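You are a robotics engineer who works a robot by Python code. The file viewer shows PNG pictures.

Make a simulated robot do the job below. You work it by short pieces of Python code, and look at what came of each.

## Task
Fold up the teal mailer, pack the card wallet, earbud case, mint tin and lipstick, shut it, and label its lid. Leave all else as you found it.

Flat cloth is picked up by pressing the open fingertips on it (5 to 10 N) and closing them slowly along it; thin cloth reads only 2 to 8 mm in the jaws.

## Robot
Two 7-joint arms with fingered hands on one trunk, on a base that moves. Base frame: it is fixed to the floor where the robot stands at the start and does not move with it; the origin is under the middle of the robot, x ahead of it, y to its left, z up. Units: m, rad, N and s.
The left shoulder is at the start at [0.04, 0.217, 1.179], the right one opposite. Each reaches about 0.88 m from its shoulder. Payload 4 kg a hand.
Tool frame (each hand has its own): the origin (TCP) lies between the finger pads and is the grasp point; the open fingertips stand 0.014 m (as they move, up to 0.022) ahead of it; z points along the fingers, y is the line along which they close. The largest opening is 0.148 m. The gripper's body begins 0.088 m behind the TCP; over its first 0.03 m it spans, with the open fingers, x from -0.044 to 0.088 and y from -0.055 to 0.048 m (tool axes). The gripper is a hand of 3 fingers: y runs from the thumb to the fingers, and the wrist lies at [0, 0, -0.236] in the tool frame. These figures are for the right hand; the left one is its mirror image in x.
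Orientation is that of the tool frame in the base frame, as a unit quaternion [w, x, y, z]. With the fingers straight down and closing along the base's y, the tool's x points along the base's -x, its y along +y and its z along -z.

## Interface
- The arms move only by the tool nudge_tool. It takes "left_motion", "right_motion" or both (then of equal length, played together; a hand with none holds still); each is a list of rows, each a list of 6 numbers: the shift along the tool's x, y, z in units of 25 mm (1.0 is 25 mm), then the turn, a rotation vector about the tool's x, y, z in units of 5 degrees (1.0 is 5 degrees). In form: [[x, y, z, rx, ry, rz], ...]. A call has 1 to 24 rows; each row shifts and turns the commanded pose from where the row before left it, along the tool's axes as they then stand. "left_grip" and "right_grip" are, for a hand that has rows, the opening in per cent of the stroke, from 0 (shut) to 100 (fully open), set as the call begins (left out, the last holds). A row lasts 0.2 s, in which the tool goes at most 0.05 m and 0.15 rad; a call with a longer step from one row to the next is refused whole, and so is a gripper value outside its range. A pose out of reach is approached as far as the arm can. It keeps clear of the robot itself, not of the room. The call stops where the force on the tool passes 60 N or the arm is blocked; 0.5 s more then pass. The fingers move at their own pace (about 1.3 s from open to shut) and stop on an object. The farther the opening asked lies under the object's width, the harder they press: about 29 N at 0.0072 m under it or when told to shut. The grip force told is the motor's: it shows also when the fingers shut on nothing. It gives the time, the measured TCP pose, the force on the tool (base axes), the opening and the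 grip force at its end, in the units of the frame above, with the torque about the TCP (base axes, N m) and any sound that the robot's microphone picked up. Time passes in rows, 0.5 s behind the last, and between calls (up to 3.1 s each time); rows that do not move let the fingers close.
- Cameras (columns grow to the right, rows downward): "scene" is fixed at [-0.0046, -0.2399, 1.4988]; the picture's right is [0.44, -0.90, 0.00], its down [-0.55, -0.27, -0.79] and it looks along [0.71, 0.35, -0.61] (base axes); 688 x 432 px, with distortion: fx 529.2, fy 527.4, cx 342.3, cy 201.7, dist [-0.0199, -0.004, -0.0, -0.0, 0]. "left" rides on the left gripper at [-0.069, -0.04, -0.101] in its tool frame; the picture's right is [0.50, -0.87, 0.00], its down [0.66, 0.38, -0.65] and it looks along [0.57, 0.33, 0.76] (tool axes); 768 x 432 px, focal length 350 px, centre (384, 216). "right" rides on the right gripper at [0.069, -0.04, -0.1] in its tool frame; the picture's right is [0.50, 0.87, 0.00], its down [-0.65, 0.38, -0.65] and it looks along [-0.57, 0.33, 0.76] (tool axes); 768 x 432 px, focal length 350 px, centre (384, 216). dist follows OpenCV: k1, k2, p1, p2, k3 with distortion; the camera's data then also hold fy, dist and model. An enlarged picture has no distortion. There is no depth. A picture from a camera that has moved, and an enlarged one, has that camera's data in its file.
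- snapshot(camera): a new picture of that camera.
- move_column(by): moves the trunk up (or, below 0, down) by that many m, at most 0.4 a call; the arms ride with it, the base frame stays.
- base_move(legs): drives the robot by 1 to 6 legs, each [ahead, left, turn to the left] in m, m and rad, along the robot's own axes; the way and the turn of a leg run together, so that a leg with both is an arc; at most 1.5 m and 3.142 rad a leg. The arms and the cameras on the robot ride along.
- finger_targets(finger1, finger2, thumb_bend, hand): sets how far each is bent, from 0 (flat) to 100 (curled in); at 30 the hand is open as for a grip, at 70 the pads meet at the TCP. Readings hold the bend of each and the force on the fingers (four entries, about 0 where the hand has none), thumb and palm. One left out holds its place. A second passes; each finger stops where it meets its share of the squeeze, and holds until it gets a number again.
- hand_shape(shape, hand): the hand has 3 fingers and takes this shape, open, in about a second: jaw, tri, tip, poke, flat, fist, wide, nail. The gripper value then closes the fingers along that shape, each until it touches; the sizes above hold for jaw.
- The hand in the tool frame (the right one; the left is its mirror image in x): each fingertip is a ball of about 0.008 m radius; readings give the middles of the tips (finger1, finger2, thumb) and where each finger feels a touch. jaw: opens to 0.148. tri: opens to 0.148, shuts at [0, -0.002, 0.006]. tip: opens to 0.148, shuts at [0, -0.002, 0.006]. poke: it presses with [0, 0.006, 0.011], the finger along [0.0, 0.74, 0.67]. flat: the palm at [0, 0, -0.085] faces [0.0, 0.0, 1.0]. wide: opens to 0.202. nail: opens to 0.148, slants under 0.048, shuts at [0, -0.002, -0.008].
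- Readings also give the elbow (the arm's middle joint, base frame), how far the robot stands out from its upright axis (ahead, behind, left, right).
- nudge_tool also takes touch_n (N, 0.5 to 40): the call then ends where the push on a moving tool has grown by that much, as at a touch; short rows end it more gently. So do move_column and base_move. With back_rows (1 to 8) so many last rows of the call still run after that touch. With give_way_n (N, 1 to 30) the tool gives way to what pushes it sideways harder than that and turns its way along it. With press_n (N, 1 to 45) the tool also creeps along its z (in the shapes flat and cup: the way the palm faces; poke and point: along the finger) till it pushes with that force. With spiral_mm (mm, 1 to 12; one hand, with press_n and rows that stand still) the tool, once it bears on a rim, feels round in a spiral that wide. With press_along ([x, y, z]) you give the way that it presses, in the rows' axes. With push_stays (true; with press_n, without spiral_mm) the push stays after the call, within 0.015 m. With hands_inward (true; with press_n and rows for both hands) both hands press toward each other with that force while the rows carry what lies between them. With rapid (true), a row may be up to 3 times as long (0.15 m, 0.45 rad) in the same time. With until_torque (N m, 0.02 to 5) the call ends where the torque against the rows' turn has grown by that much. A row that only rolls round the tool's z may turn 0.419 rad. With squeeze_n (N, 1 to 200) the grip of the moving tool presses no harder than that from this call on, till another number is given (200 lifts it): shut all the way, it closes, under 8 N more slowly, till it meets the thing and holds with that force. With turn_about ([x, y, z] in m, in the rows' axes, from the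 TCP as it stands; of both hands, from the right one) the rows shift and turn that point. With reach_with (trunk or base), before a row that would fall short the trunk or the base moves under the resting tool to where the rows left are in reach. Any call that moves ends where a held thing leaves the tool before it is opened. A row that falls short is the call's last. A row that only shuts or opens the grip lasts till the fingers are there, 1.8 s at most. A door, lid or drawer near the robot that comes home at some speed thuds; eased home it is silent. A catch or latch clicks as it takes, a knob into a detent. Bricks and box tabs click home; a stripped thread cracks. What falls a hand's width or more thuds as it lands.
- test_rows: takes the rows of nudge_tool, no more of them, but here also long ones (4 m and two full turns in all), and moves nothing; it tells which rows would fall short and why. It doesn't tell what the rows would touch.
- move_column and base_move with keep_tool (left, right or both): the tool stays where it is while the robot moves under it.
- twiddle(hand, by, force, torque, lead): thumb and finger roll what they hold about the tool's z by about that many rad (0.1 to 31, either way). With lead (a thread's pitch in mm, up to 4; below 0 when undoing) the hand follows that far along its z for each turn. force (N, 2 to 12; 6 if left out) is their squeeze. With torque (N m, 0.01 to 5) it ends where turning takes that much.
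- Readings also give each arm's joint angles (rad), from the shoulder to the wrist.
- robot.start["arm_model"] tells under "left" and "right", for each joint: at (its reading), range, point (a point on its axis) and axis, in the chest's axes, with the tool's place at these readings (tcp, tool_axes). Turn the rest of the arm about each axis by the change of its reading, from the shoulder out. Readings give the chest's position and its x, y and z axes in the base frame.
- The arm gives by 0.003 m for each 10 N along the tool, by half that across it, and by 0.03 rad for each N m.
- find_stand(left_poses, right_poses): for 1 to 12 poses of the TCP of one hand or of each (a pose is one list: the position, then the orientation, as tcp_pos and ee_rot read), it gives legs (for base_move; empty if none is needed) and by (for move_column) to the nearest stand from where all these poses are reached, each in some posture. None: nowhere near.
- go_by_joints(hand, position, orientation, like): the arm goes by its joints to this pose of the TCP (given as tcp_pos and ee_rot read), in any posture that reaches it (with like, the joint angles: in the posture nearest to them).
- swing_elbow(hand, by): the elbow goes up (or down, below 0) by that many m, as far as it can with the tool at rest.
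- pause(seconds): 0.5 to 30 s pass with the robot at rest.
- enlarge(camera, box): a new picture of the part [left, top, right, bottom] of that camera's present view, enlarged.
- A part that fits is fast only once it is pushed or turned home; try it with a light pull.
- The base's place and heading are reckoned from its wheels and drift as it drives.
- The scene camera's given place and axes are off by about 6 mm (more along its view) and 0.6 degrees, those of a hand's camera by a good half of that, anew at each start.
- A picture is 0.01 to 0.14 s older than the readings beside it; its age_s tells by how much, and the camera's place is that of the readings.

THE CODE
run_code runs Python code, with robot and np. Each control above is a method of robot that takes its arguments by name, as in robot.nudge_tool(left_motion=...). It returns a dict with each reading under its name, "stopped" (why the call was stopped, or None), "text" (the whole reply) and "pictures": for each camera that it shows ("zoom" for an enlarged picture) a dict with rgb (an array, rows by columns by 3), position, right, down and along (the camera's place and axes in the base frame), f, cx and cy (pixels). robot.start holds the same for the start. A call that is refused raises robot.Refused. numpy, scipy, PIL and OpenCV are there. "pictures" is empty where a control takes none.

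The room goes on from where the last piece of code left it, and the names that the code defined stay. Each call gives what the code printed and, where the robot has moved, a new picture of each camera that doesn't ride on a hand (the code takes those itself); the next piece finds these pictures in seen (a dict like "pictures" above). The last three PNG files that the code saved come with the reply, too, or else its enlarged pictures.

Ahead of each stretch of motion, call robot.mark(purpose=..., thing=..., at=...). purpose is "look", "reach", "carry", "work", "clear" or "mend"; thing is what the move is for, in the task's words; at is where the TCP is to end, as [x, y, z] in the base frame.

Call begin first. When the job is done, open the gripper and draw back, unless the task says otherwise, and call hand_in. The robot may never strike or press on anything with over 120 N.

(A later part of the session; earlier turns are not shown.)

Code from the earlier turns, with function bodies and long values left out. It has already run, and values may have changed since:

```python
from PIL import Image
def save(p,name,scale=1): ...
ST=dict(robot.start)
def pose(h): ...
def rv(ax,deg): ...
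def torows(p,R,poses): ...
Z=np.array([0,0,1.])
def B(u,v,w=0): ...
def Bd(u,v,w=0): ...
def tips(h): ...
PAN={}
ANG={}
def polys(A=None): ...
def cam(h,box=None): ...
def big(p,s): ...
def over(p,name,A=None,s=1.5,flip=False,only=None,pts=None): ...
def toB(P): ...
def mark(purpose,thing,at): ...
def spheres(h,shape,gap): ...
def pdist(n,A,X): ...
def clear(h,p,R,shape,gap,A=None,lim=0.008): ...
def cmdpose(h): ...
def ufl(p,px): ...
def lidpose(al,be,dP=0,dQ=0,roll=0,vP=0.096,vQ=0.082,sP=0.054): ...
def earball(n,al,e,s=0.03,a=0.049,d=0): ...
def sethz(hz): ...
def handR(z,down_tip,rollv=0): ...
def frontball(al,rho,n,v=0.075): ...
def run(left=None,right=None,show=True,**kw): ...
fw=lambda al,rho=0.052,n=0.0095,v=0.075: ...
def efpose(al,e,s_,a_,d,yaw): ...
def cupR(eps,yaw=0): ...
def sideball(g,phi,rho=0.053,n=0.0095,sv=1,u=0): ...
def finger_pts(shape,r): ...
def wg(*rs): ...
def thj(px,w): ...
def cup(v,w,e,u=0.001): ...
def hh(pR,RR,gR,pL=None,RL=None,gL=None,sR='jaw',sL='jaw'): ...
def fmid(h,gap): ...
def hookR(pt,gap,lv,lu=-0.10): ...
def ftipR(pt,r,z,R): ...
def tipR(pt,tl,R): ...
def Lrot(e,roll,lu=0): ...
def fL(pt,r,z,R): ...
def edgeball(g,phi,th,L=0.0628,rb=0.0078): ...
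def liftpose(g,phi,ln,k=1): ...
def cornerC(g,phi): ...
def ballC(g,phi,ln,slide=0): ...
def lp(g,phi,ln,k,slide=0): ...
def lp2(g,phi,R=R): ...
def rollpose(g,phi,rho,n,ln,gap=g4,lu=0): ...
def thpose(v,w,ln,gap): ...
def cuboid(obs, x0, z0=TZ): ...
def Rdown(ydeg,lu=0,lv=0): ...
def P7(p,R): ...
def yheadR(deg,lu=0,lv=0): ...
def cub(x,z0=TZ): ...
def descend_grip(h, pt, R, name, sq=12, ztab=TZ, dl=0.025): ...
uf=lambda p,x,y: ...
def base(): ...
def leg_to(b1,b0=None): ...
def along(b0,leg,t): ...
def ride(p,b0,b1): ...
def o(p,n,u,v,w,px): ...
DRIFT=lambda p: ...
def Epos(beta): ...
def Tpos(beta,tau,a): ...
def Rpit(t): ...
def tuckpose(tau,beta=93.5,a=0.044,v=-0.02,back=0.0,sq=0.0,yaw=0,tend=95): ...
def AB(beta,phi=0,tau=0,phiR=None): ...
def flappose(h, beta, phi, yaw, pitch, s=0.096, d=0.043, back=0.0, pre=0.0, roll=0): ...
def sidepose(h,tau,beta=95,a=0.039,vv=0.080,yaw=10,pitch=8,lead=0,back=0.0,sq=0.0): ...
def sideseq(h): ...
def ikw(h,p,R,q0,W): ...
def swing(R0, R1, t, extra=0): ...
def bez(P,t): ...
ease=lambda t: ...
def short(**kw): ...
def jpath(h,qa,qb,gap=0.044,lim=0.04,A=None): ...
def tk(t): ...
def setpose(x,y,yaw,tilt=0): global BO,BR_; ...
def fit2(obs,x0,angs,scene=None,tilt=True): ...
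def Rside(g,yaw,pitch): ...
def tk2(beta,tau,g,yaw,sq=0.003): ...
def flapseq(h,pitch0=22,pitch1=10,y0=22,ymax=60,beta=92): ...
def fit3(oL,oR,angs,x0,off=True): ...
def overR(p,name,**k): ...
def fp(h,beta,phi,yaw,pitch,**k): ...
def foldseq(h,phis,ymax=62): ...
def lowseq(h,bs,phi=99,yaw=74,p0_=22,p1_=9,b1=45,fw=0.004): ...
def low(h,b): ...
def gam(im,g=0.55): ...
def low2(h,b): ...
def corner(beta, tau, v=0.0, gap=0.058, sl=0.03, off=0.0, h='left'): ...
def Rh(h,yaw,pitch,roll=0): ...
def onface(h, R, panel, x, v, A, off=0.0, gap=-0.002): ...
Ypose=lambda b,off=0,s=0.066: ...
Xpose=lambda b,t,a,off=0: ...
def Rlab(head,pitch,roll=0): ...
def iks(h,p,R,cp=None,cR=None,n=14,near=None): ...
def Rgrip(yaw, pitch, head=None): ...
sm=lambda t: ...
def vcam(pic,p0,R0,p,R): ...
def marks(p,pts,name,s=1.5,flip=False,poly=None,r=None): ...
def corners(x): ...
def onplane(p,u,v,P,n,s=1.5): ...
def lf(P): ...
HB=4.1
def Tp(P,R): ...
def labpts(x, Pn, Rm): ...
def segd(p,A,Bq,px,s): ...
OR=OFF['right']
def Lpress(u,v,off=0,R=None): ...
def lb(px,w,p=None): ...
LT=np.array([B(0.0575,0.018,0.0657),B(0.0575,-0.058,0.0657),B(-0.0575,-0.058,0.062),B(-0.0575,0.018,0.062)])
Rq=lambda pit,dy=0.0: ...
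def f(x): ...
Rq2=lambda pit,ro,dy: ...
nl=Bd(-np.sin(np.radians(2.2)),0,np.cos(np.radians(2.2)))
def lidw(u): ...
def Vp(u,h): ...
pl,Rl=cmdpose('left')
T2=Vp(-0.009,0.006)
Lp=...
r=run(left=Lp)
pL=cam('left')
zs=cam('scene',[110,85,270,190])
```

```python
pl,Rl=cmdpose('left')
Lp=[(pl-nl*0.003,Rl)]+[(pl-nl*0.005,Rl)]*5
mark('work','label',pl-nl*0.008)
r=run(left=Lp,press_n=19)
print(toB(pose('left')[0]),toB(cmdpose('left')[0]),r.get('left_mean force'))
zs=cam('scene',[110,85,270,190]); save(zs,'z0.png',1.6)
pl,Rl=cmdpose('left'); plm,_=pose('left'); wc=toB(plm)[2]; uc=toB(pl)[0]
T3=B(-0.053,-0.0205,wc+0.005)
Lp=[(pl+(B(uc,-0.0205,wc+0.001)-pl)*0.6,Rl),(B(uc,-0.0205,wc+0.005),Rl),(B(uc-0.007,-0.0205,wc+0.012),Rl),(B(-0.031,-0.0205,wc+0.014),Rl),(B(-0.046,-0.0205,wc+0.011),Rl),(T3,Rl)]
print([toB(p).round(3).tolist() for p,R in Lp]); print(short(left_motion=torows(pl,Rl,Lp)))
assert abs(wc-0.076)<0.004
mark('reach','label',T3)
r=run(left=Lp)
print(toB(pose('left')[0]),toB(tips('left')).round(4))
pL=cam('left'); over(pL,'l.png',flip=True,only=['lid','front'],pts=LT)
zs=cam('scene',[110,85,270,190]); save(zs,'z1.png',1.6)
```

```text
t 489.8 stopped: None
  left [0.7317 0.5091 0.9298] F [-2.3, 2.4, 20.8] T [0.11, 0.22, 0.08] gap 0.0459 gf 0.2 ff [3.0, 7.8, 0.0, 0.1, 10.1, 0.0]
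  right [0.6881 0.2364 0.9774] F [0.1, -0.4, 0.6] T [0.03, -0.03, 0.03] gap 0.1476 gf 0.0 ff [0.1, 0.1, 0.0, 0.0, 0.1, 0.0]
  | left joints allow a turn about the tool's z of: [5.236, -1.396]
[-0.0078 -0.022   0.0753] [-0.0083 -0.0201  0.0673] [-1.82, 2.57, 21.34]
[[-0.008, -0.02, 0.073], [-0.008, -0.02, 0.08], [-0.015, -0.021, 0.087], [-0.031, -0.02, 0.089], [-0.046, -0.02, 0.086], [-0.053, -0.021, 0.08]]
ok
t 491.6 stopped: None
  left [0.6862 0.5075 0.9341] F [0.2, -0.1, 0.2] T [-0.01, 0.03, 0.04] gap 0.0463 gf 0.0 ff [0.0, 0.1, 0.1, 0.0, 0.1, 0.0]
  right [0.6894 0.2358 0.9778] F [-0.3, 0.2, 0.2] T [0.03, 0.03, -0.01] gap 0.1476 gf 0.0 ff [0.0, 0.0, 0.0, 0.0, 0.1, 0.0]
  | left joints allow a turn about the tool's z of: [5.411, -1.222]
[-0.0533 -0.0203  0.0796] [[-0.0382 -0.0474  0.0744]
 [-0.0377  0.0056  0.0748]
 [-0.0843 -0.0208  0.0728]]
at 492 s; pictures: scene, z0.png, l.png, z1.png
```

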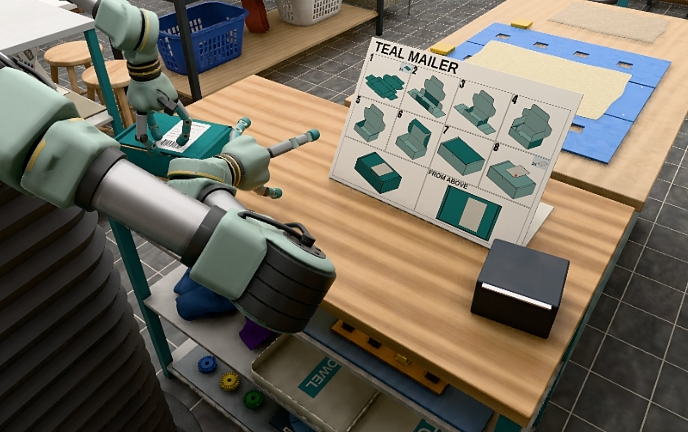

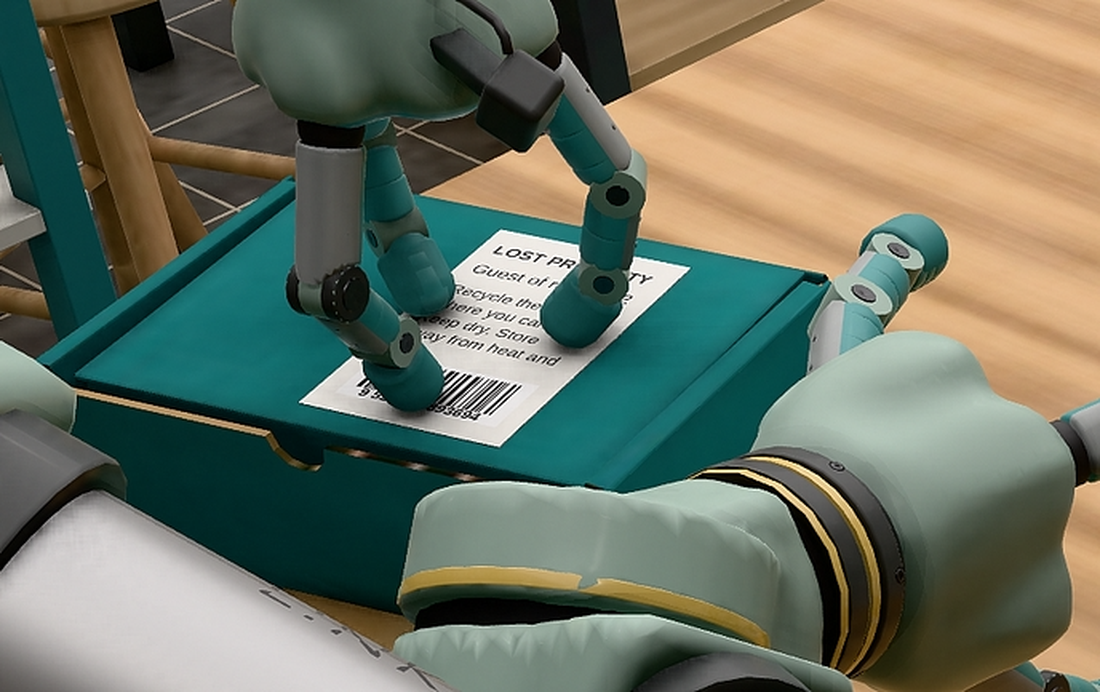

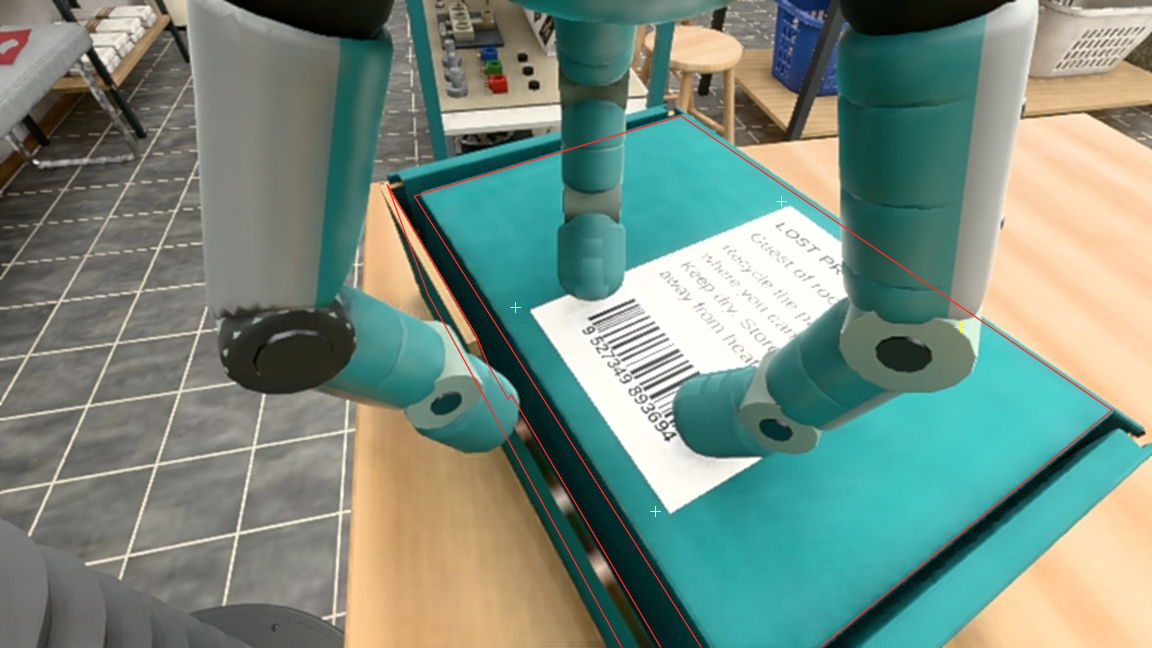

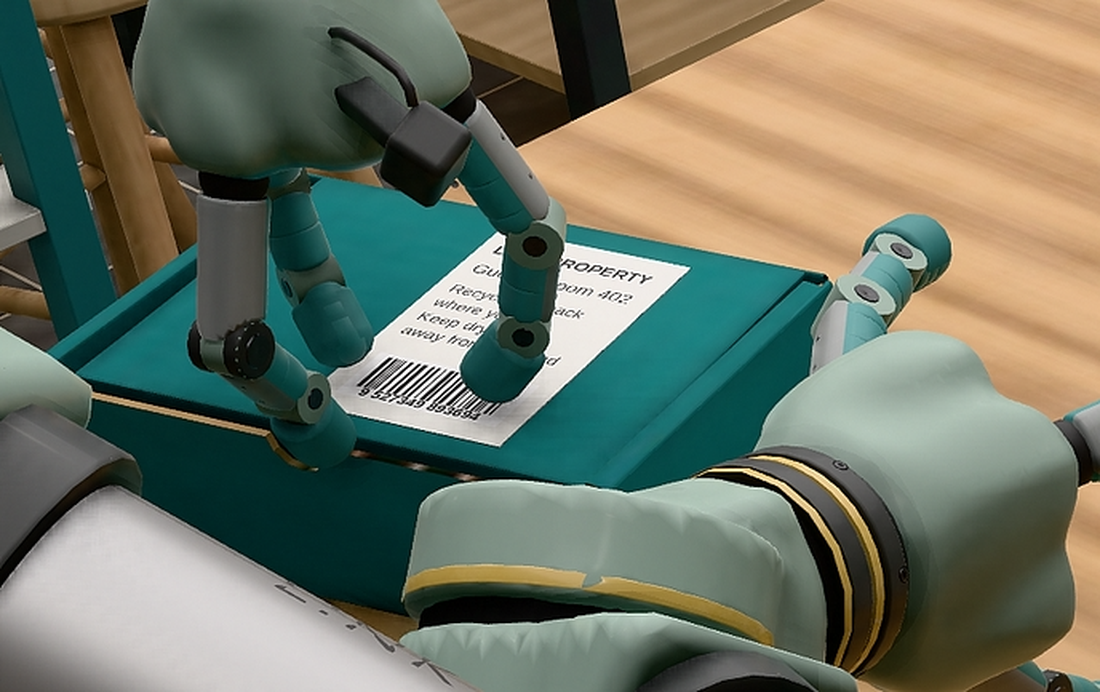

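```python
pl,Rl=cmdpose('left')
Lp=[(pl-nl*0.002,Rl)]+[(pl-nl*0.004,Rl)]*5
mark('work','label',pl-nl*0.006)
r=run(left=Lp,press_n=15)
print(toB(pose('left')[0]),toB(cmdpose('left')[0]),r.get('left_mean force'))
pL=cam('left'); over(pL,'l.png',flip=True,only=['lid','front'],pts=LT)
zl=cam('left',[0,100,200,220]); im=big(zl,1.4)[::-1,::-1]; Image.fromarray(np.ascontiguousarray(im)).save('l2.png')
zs=cam('scene',[110,85,270,190]); save(zs,'z1.png',1.6)
```

```text
t 493.1 stopped: None
  left [0.6872 0.5061 0.9276] F [-0.9, 0.3, 16.9] T [0.04, -0.2, 0.0] gap 0.0442 gf 0.2 ff [7.8, 8.5, 0.0, 0.0, 0.5, 0.0]
  right [0.6889 0.236  0.9781] F [0.5, 0.5, -0.2] T [0.02, 0.01, 0.0] gap 0.1476 gf 0.2 ff [0.1, 0.0, 0.0, 0.0, 0.0, 0.0]
  | left joints allow a turn about the tool's z of: [5.411, -1.222]
[-0.0524 -0.0218  0.0731] [-0.0529 -0.0208  0.0665] [-0.5, 0.19, 18.16]
at 493 s; pictures: scene, l.png, l2.png, z1.png
```

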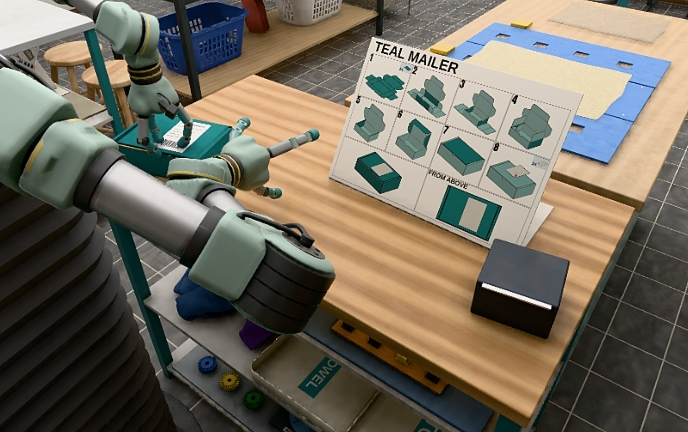

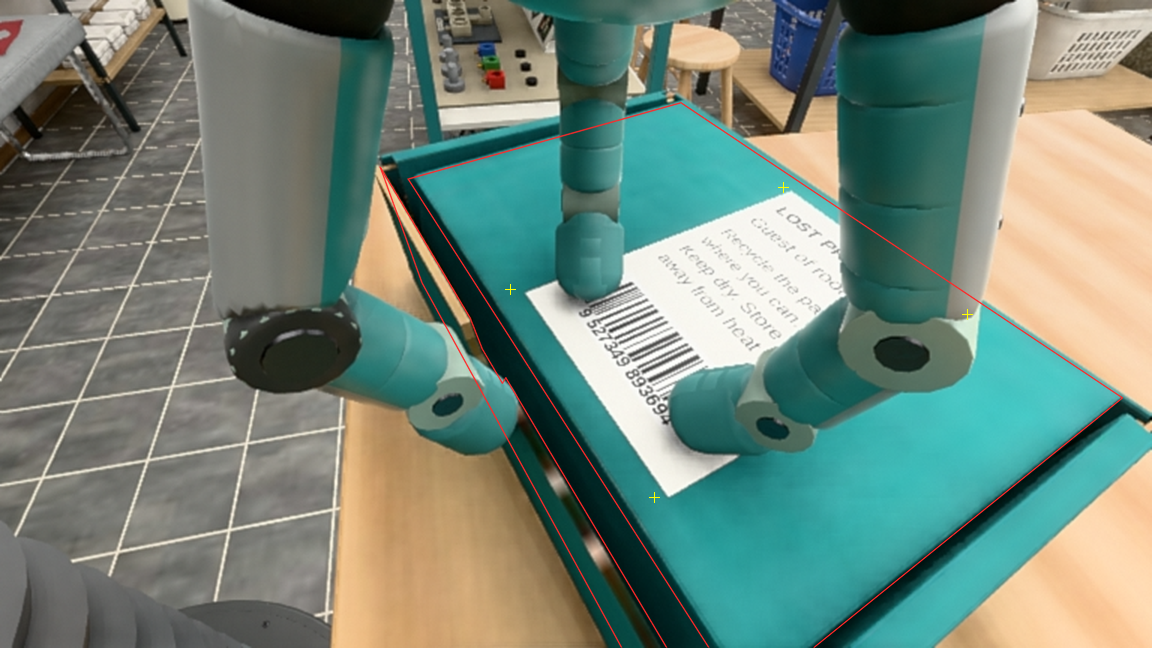

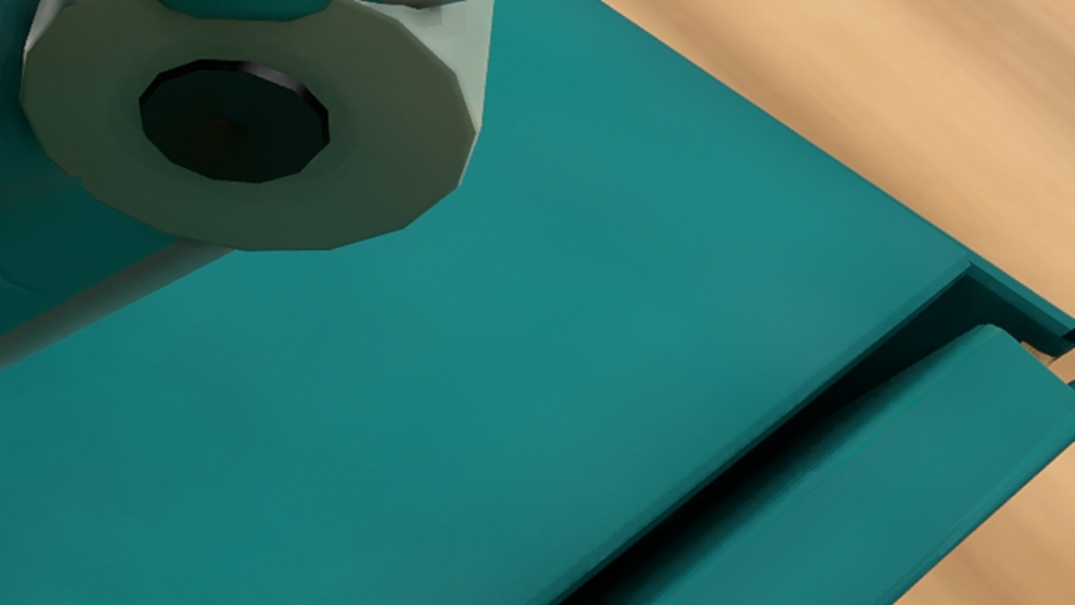

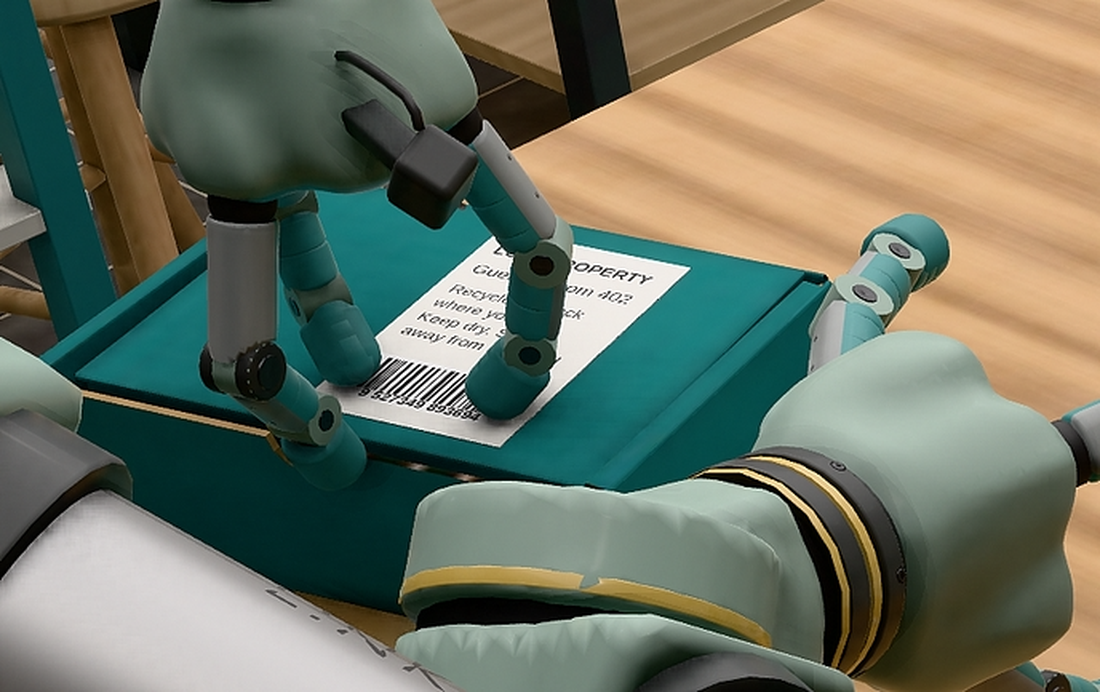

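```python
pl,Rl=cmdpose('left')
mark('mend','lid of the teal mailer',pose('left')[0])
r=run(left=[(pl,Rl)]*7,left_grip=15.5,squeeze_n=10)
print(toB(pose('left')[0]),toB(tips('left')).round(4),r.get('left_mean force'),ST.get('left_touch'))
pL=cam('left'); over(pL,'l.png',flip=True,only=['lid','front'],pts=LT)
zs=cam('scene',[110,85,270,190]); save(zs,'z1.png',1.6)
```

```text
t 499.5 stopped: None
  left [0.6842 0.5049 0.9256] F [-3.5, 0.5, 10.7] T [-0.03, 0.1, 0.04] gap 0.0386 gf 4.8 ff [3.6, 2.6, 0.0, 0.1, 6.2, 0.1]
  right [0.6889 0.2367 0.9772] F [0.1, 0.0, -0.1] T [-0.01, 0.04, -0.02] gap 0.1476 gf 0.0 ff [0.1, 0.0, 0.0, 0.0, 0.1, 0.0]
  | left joints allow a turn about the tool's z of: [5.411, -1.222]
[-0.0554 -0.0228  0.0711] [[-0.0453 -0.041   0.0686]
 [-0.0456 -0.0043  0.0681]
 [-0.0814 -0.0231  0.0651]] [-2.98, -0.1, 11.47] [[-0.0166, 0.0069, 0.012], [0.0163, 0.0089, 0.0125], [0.0009, -0.0219, 0.0085]]
at 500 s; pictures: scene, l.png, z1.png
```

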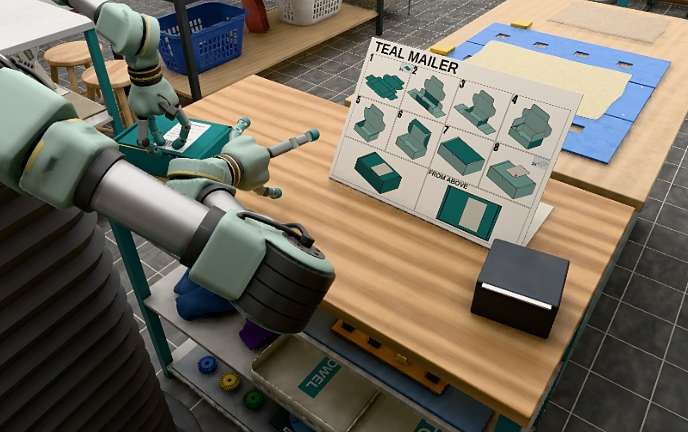

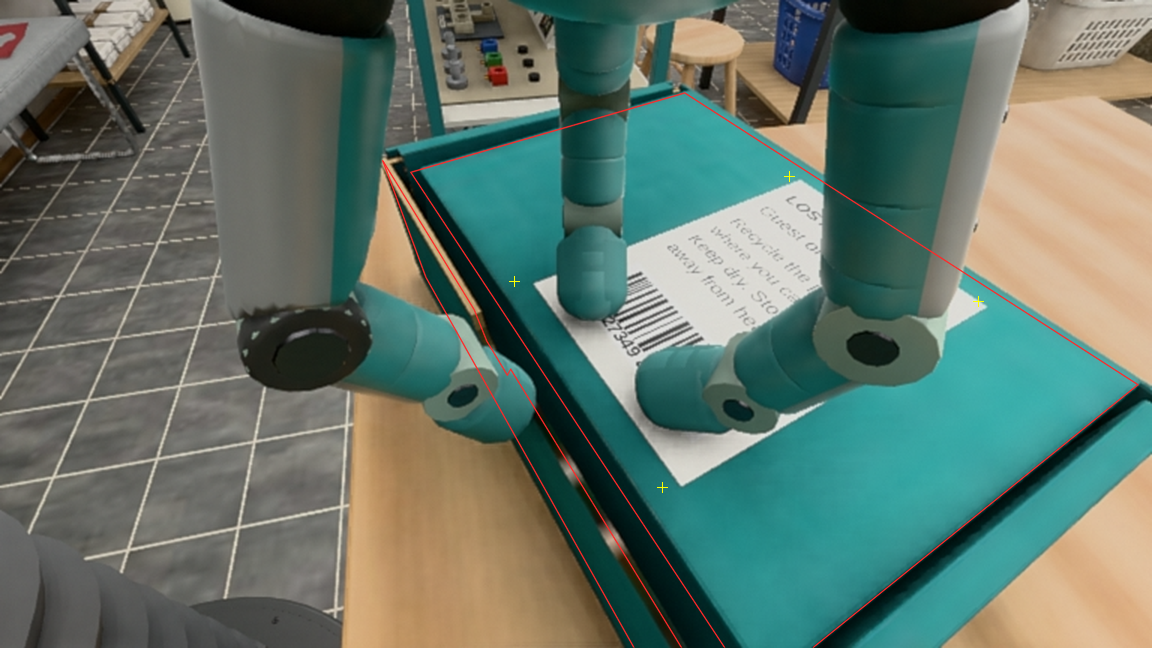

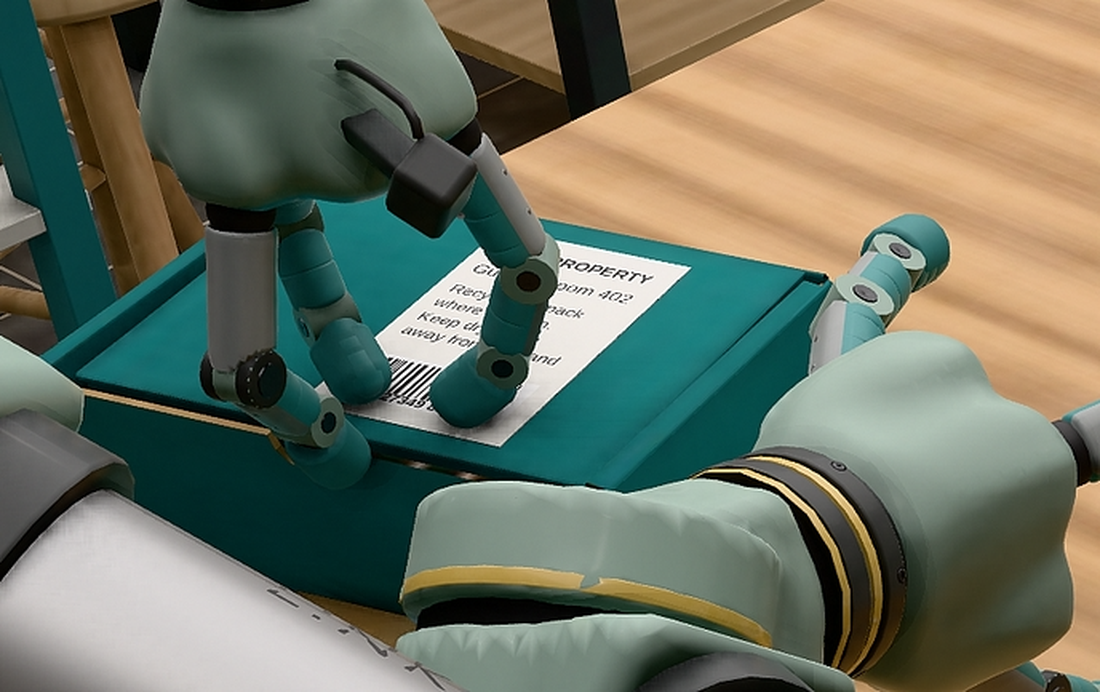

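```python
for r_ in(0.0825,0.1,0.109): print(r_,[np.round(x,4) for x in finger_pts('jaw',r_)])
plm,Rlm=pose('left'); print('touch',toB(np.array(ST['left_touch'])@Rlm.T+plm).round(4))
print('back edge',lb((1140,381),0.0659),lb((965,268),0.0659),lb((690,89),0.0659),'front edge',lb((735,647),0.0605),lb((418,172),0.0605),'front wall',lb((670,647),0.062),lb((383,161),0.062))
t=robot.test_rows(left_motion=[[0.0]*6]); print(t['text'])
print(PAN['front'] if isinstance(PAN,dict) else PAN)
```

```text
0.0825 [array([0.0825, 0.006 ]), array([ 0.0767, -0.0193]), array([ 0.0605, -0.0492]), array([ 0.033, -0.1  ])]
0.1 [array([ 0.1  , -0.006]), array([ 0.0866, -0.0283]), array([ 0.0737, -0.059 ]), array([ 0.033, -0.1  ])]
0.109 [array([ 0.109, -0.012]), array([ 0.0923, -0.0319]), array([ 0.0752, -0.0605]), array([ 0.033, -0.1  ])]
touch [[-0.0481 -0.0394  0.0593]
 [-0.0461 -0.0065  0.059 ]
 [-0.077  -0.0219  0.0618]]
back edge [ 0.0672 -0.0967  0.0659] [ 0.0677 -0.0473  0.0659] [0.0702 0.0936 0.0659] front edge [-0.0636 -0.0897  0.0605] [-0.0628  0.0918  0.0605] front wall [-0.0746 -0.0838  0.062 ] [-0.0727  0.1029  0.062 ]
every row is in reach
left fingertips at the last pose, as now bent (base frame): [[0.698, 0.49, 0.918], [0.695, 0.526, 0.918], [0.661, 0.505, 0.915]]
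('floor', array([-0.069 ,  0.    , -0.0015]), array([0., 1., 0.]), array([[-0.069 , -0.1032,  0.    ],
       [-0.1329, -0.1032,  0.    ],
       [-0.1329, -0.0123,  0.    ],
       [-0.1237, -0.0072,  0.    ],
       [-0.1237,  0.0072,  0.    ],
       [-0.1329,  0.0123,  0.    ],
       [-0.1329,  0.1032,  0.    ],
       [-0.069 ,  0.1032,  0.    ]]))
at 502 s; pictures: scene
```

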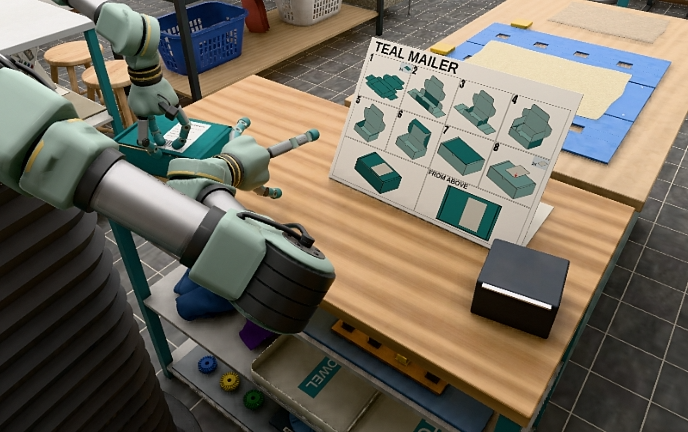

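```python
ANG.update({'front':84.5,'back':86,'lid':-2.5})
print({n:(toB(P)[:,0].min().round(4),toB(P)[:,0].max().round(4),toB(P)[:,2].max().round(4)) for n,P in polys(None).items() if n in('front','back','lid','tuck')})
pl,Rl=cmdpose('left'); pr,Rr=cmdpose('right')
RB=Rh('left',0,80)
RF=rv(Z,HB+25)@Rgrip(0,28,0)
def mind(h,p,R,panels):
    nm,C,r_=spheres(h,'jaw',0.0); X=C@R.T+p; d=np.min([pdist(n,ANG,X)-r_ for n in panels],0); i=np.argmin(d); return d[i],nm[i],toB(X[i]).round(4)
for u in(0.09,0.094,0.098,0.102): print('L',u,mind('left',B(u,-0.022,0.060),RB,['back','lid']))
for u in(-0.088,-0.092,-0.096): print('R',u,mind('right',B(u,-0.026,0.054),RF,['front']))
```

```text
{'front': (np.float64(-0.0736), np.float64(-0.0675), np.float64(0.0622)), 'back': (np.float64(0.0675), np.float64(0.0721), np.float64(0.0644)), 'lid': (np.float64(0.0721), np.float64(0.0874), np.float64(0.1985)), 'tuck': (np.float64(0.0308), np.float64(0.0887), np.float64(0.2034))}
L 0.09 (np.float64(-0.02196991298824575), 'palm', array([ 0.09  , -0.0029,  0.1683]))
L 0.094 (np.float64(-0.01799562556553945), 'palm', array([ 0.094 , -0.0029,  0.1683]))
L 0.098 (np.float64(-0.014021338142833038), 'palm', array([ 0.098 , -0.0029,  0.1683]))
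L 0.102 (np.float64(-0.014), 'body', array([ 0.0855, -0.0328,  0.1634]))
R -0.088 (np.float64(-0.005657543679785547), 'f2.tip0', array([-0.0783, -0.0296,  0.0549]))
R -0.092 (np.float64(-0.0016759588863168844), 'f2.tip0', array([-0.0823, -0.0296,  0.0549]))
R -0.096 (np.float64(0.0023056259071518887), 'f2.tip0', array([-0.0863, -0.0296,  0.0549]))
at 504 s; pictures: scene
```

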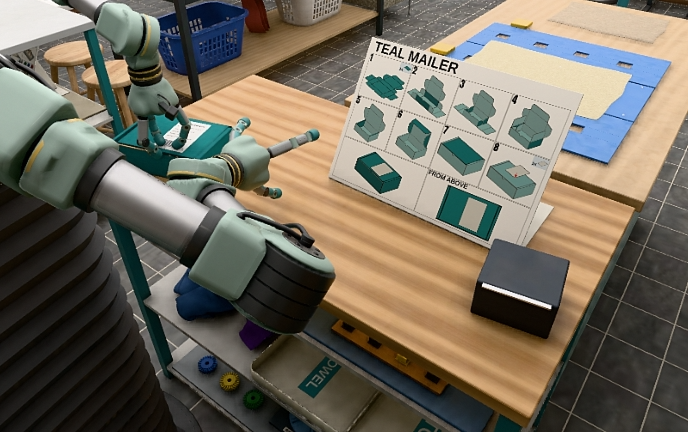

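```python
print(AB(-2.5,90,82))
ANG.update(AB(-2.5,90,82)); ANG.update({'front':84.5,'back':86,'lid':96.5})
print({n:(toB(P)[:,0].min().round(4),toB(P)[:,0].max().round(4),toB(P)[:,2].min().round(4),toB(P)[:,2].max().round(4)) for n,P in polys(None).items() if n in('front','back','lid','tuck')})
for u in(0.094,0.098,0.102,0.106): print('L',u,mind('left',B(u,-0.022,0.060),RB,['back','lid']))
r=robot.snapshot(camera='left'); print([k for k in r if k!='pictures'])
pl,Rl=cmdpose('left'); print(toB(pl))
```

```text
{'lid': 96.5, 'dL': 90, 'dR': 90, 'tuck': 82}
{'front': (np.float64(-0.0736), np.float64(-0.0675), np.float64(-0.0014), np.float64(0.0622)), 'back': (np.float64(0.0675), np.float64(0.0721), np.float64(-0.0014), np.float64(0.0644)), 'lid': (np.float64(-0.0611), np.float64(0.0736), np.float64(0.0569), np.float64(0.0628)), 'tuck': (np.float64(-0.0653), np.float64(-0.0597), np.float64(0.0002), np.float64(0.0582))}
L 0.094 (np.float64(-0.005092517197490345), 'th.tip', array([ 0.0784, -0.0211,  0.0648]))
L 0.098 (np.float64(-0.001788724756500275), 'th.tip', array([ 0.0789, -0.0202,  0.0702]))
L 0.102 (np.float64(0.0011169319984892356), 'th.tip', array([ 0.0829, -0.0202,  0.0702]))
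L 0.106 (np.float64(0.004507287545174451), 'th.tip', array([ 0.0869, -0.0202,  0.0702]))
['stopped', 'text', 'taken']
[-0.0528 -0.0207  0.0663]
at 506 s; pictures: scene
```

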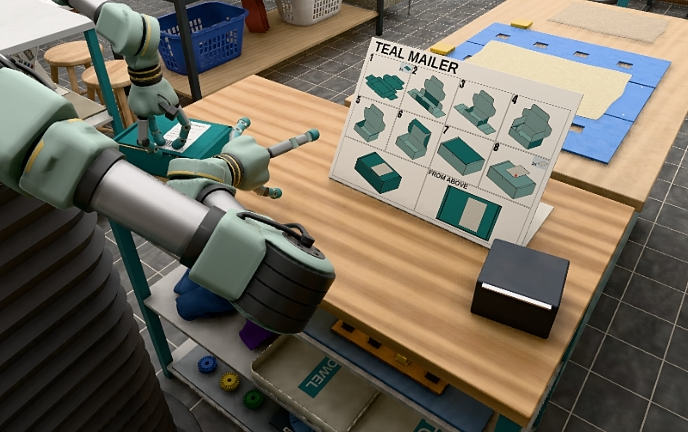

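```python
pl,Rl=cmdpose('left'); pr,Rr=cmdpose('right')
LE=B(0.1045,-0.022,0.060); RE=B(-0.0965,-0.026,0.054)+OR
La=[(pl+Bd(-0.002,0,0.008),Rl),(pl+Bd(-0.002,0,0.018),Rl),(pl+Bd(0.002,0,0.028),Rl),(pl+Bd(0.012,0,0.036),Rl)]
Pl=[La[-1][0],La[-1][0]+Bd(0.04,0,0.018),LE+Bd(0.01,0,0.075),LE+Bd(0.004,0,0.03),LE]
Lb=[(bez(Pl,t),swing(Rl,RB,t)) for t in np.linspace(0,1,12)[1:]]
Prr=[pr,pr+Bd(-0.01,0.09,0.0),RE+Bd(-0.025,-0.07,0.02),RE+Bd(-0.012,0,0),RE]
Ra=[(bez(Prr,t),swing(Rr,RF,t)) for t in(0.02,0.06,0.11,0.16)]
Rb=[(bez(Prr,t),swing(Rr,RF,min(1,t*1.1))) for t in np.linspace(0.16,1,12)[1:]]
print(short(left_motion=torows(pl,Rl,La+Lb),right_motion=torows(pr,Rr,Ra+Rb)))
for k,((p,R),(p2,R2)) in enumerate(zip(Ra+Rb,La+Lb)):
    gR=max(0,0.148-0.02*(k+1+(2.5 if k>3 else 0))); gL=0.038 if k<5 else 0
    print(toB(p-OR).round(3),toB(p2).round(3),clear('right',p-OR,R,'jaw',gR,lim=0.015),clear('left',p2,R2,'jaw',gL,lim=0.012),hh(p-OR,R,gR,p2,R2,gL))
```

```text
ok
[-0.069 -0.281  0.122] [-0.055 -0.021  0.074] [] ['front/th.tip0 -0', 'lid/f1.tip0 0'] L.cam/R.f1.prox0 93
[-0.071 -0.267  0.121] [-0.055 -0.021  0.084] [] ['front/th.tip0 8', 'lid/f1.tip0 10'] L.cam/R.f1.prox0 81
[-0.074 -0.248  0.119] [-0.051 -0.021  0.094] [] [] L.cam/R.f1.prox0 70
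[-0.078 -0.23   0.116] [-0.041 -0.021  0.102] [] [] L.cam/R.f1.prox0 66
[-0.084 -0.202  0.11 ] [-0.023 -0.021  0.109] [] [] L.cam/R.f1.prox0 83
[-0.09  -0.174  0.103] [-0.001 -0.021  0.114] [] [] L.cam/R.f1.prox0 95
[-0.096 -0.148  0.095] [ 0.022 -0.021  0.117] [] [] L.cam/R.f1.mid 117
[-0.101 -0.123  0.086] [ 0.045 -0.021  0.117] [] [] L.th.prox0/R.f1.tip 134
[-0.104 -0.099  0.079] [ 0.065 -0.022  0.115] [] [] L.th.prox0/R.f1.tip0 142
[-0.106 -0.079  0.072] [ 0.082 -0.022  0.111] [] [] L.th.prox0/R.f1.tip0 150
[-0.106 -0.061  0.065] [ 0.094 -0.022  0.103] ['front/f2.tip0 13'] [] L.th.prox0/R.f2.tip0 156
[-0.105 -0.046  0.06 ] [ 0.102 -0.022  0.094] ['front/f2.tip0 11'] [] L.th.prox0/R.f2.tip0 156
[-0.103 -0.035  0.057] [ 0.105 -0.022  0.083] ['front/f2.tip0 9'] [] L.th.prox0/R.f2.tip0 153
[-0.1   -0.028  0.055] [ 0.106 -0.022  0.071] ['front/f2.tip0 6'] ['back/th.tip 11', 'lid/th.tip 11'] L.th.prox0/R.f2.tip0 146
[-0.097 -0.026  0.054] [ 0.104 -0.022  0.06 ] ['front/f2.tip0 3'] ['back/th.tip 3', 'lid/th.mid0 4'] L.th.prox0/R.f2.tip0 138
at 508 s; pictures: scene
```

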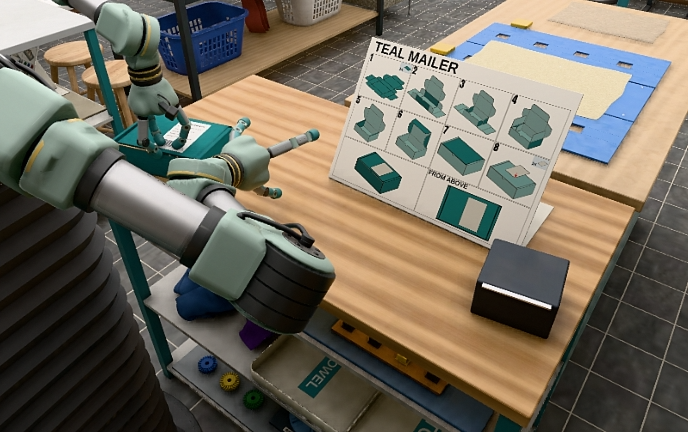

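```python
mark('mend','walls of the teal mailer',LE)
r=run(left=La,right=Ra,left_grip=21,right_grip=0,squeeze_n=25)
assert r['stopped'] is None
zs=cam('scene',[110,85,270,190]); save(zs,'z0.png',1.6)
r=run(left=Lb,right=Rb,left_grip=0)
print(toB(pose('left')[0]),toB(pose('right')[0]-OR))
pL=cam('left'); over(pL,'l.png',flip=True,only=['lid','front'])
pR=cam('right'); overR(pR,'r.png',only=['lid','front'])
zs=cam('scene',[110,85,270,190]); save(zs,'z1.png',1.6)
```

```text
t 509.8 stopped: None
  left [0.6987 0.5084 0.9568] F [0.8, 0.5, -0.6] T [0.04, 0.0, 0.01] gap 0.0436 gf 0.2 ff [0.0, 0.0, 0.0, 0.0, 0.0, 0.0]
  right [0.6749 0.293  0.9709] F [1.3, 0.5, 1.0] T [0.02, 0.0, 0.0] gap 0.1192 gf 0.1 ff [0.0, 0.0, 0.0, 0.1, 0.1, 0.1]
  | left joints allow a turn about the tool's z of: [5.585, -1.396]
  | right joints allow a turn about the tool's z of: [2.793, -5.76]
t 514.2 stopped: None
  left [0.8433 0.5176 0.9136] F [0.4, 0.4, -0.3] T [0.0, 0.0, 0.01] gap 0.0001 gf 25.0 ff [0.0, 0.0, 0.0, 0.0, 0.0, 0.1]
  right [0.641  0.4959 0.9094] F [0.1, 0.1, -0.2] T [-0.03, 0.02, 0.01] gap 0.0 gf 13.0 ff [0.0, 0.0, 0.0, 0.0, 0.0, 0.0]
  | left joints allow a turn about the tool's z of: [4.538, -1.92]
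  | right joints allow a turn about the tool's z of: [2.793, -5.76]
[ 0.1042 -0.0215  0.0591] [-0.0968 -0.0255  0.0541]
at 514 s; pictures: scene, l.png, r.png, z1.png
```

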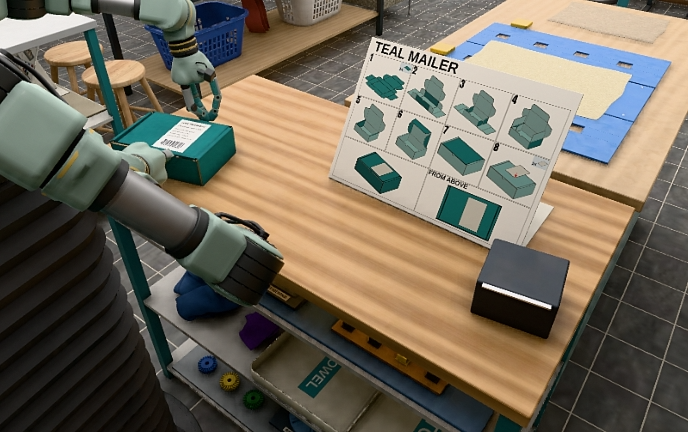

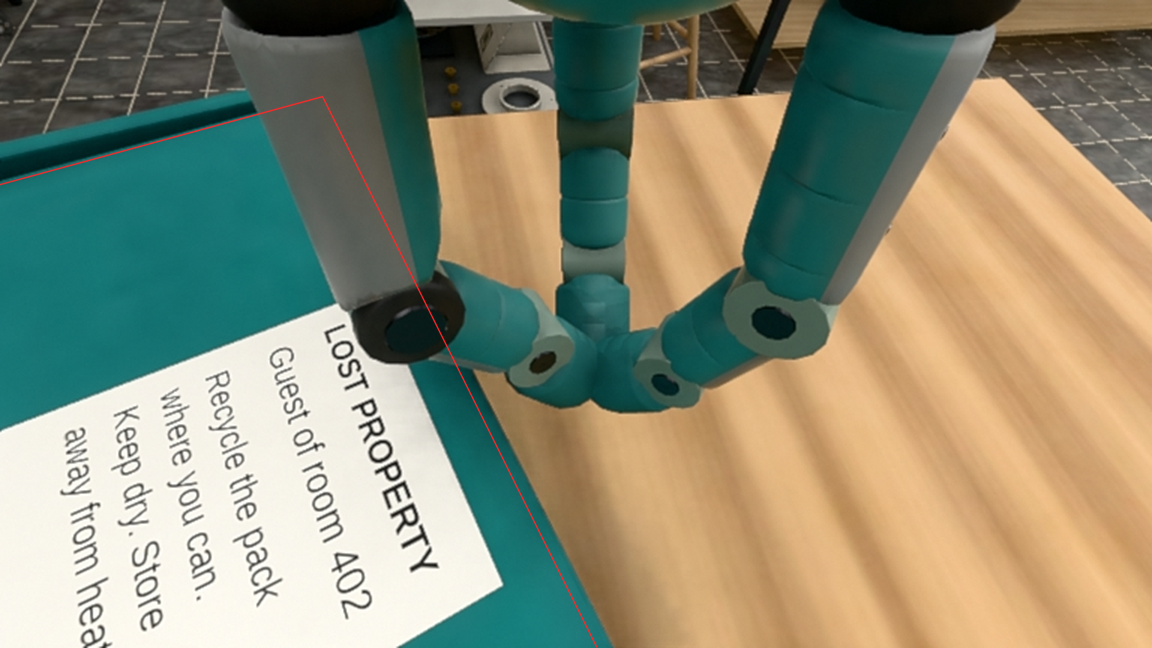

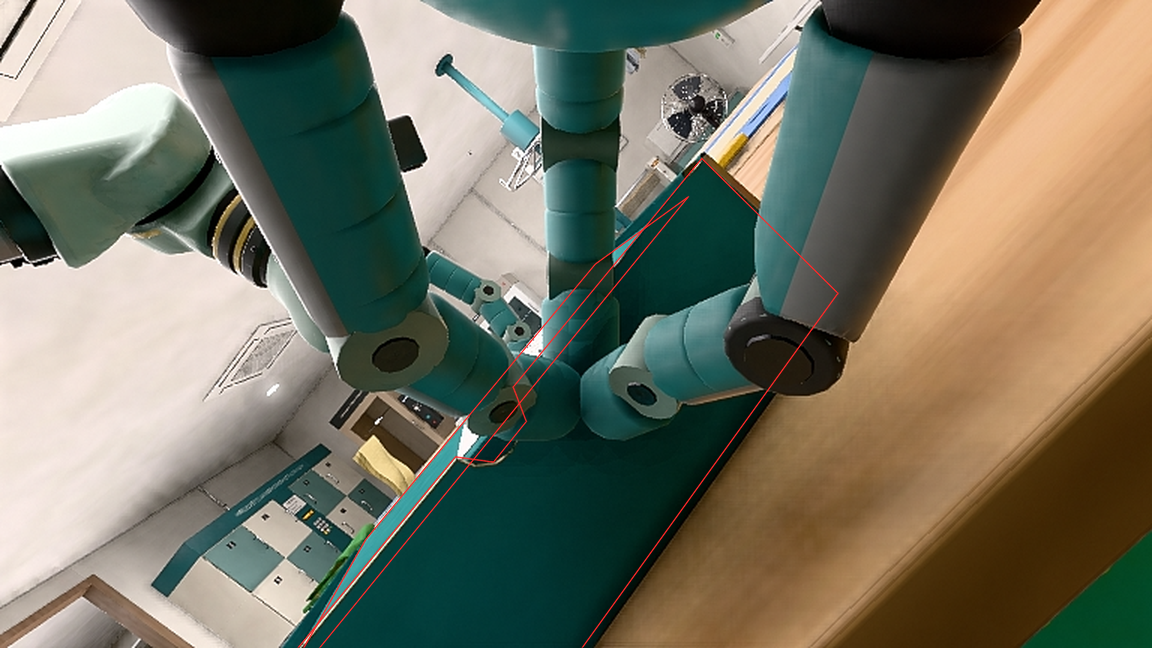

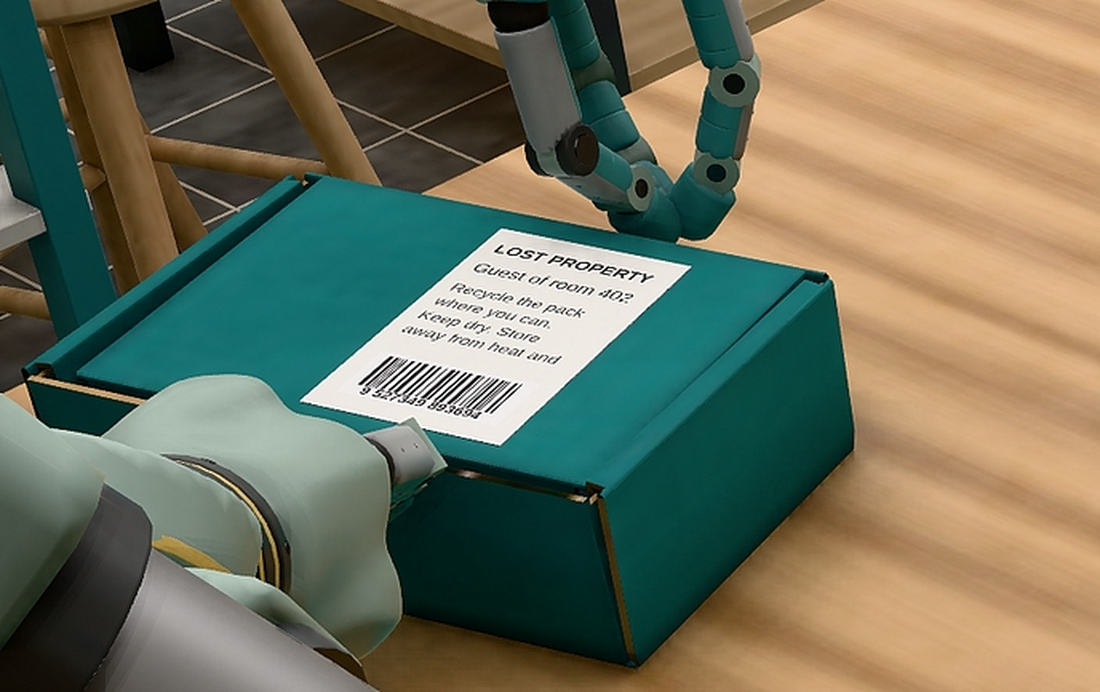

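```python
pl,Rl=cmdpose('left'); pr,Rr=cmdpose('right')
ds=(0.003,0.005,0.007,0.0085,0.010,0.0115,0.013)
Lp=[(pl+Bd(-d,0,0),Rl) for d in ds]; Rp=[(pr+Bd(d*0.9,0,0),Rr) for d in ds]
print(short(left_motion=torows(pl,Rl,Lp),right_motion=torows(pr,Rr,Rp)))
mark('mend','walls of the teal mailer',Lp[-2][0])
r=run(left=Lp,right=Rp,touch_n=16)
print(toB(pose('left')[0]),toB(pose('right')[0]-OR))
pL=cam('left'); over(pL,'l.png',flip=True,only=['lid','front'])
pR=cam('right'); overR(pR,'r.png',only=['front'])
zs=cam('scene',[110,85,270,190]); save(zs,'z1.png',1.6)
```

```text
ok
t 516.0 stopped: None
  left [0.8327 0.5177 0.9154] F [4.2, 0.0, 1.4] T [-0.02, 0.03, 0.0] gap 0.0001 gf 25.1 ff [0.1, 0.0, 0.1, 0.0, 0.1, 0.0]
  right [0.6501 0.4956 0.9091] F [-4.2, -0.8, 0.6] T [-0.01, -0.05, -0.02] gap 0.0 gf 25.1 ff [0.1, 0.0, 0.0, 0.0, 0.0, 0.0]
  | left joints allow a turn about the tool's z of: [4.538, -1.92]
  | right joints allow a turn about the tool's z of: [2.793, -5.76]
[ 0.0936 -0.0206  0.0609] [-0.0877 -0.0264  0.0538]
at 516 s; pictures: scene, l.png, r.png, z1.png
```

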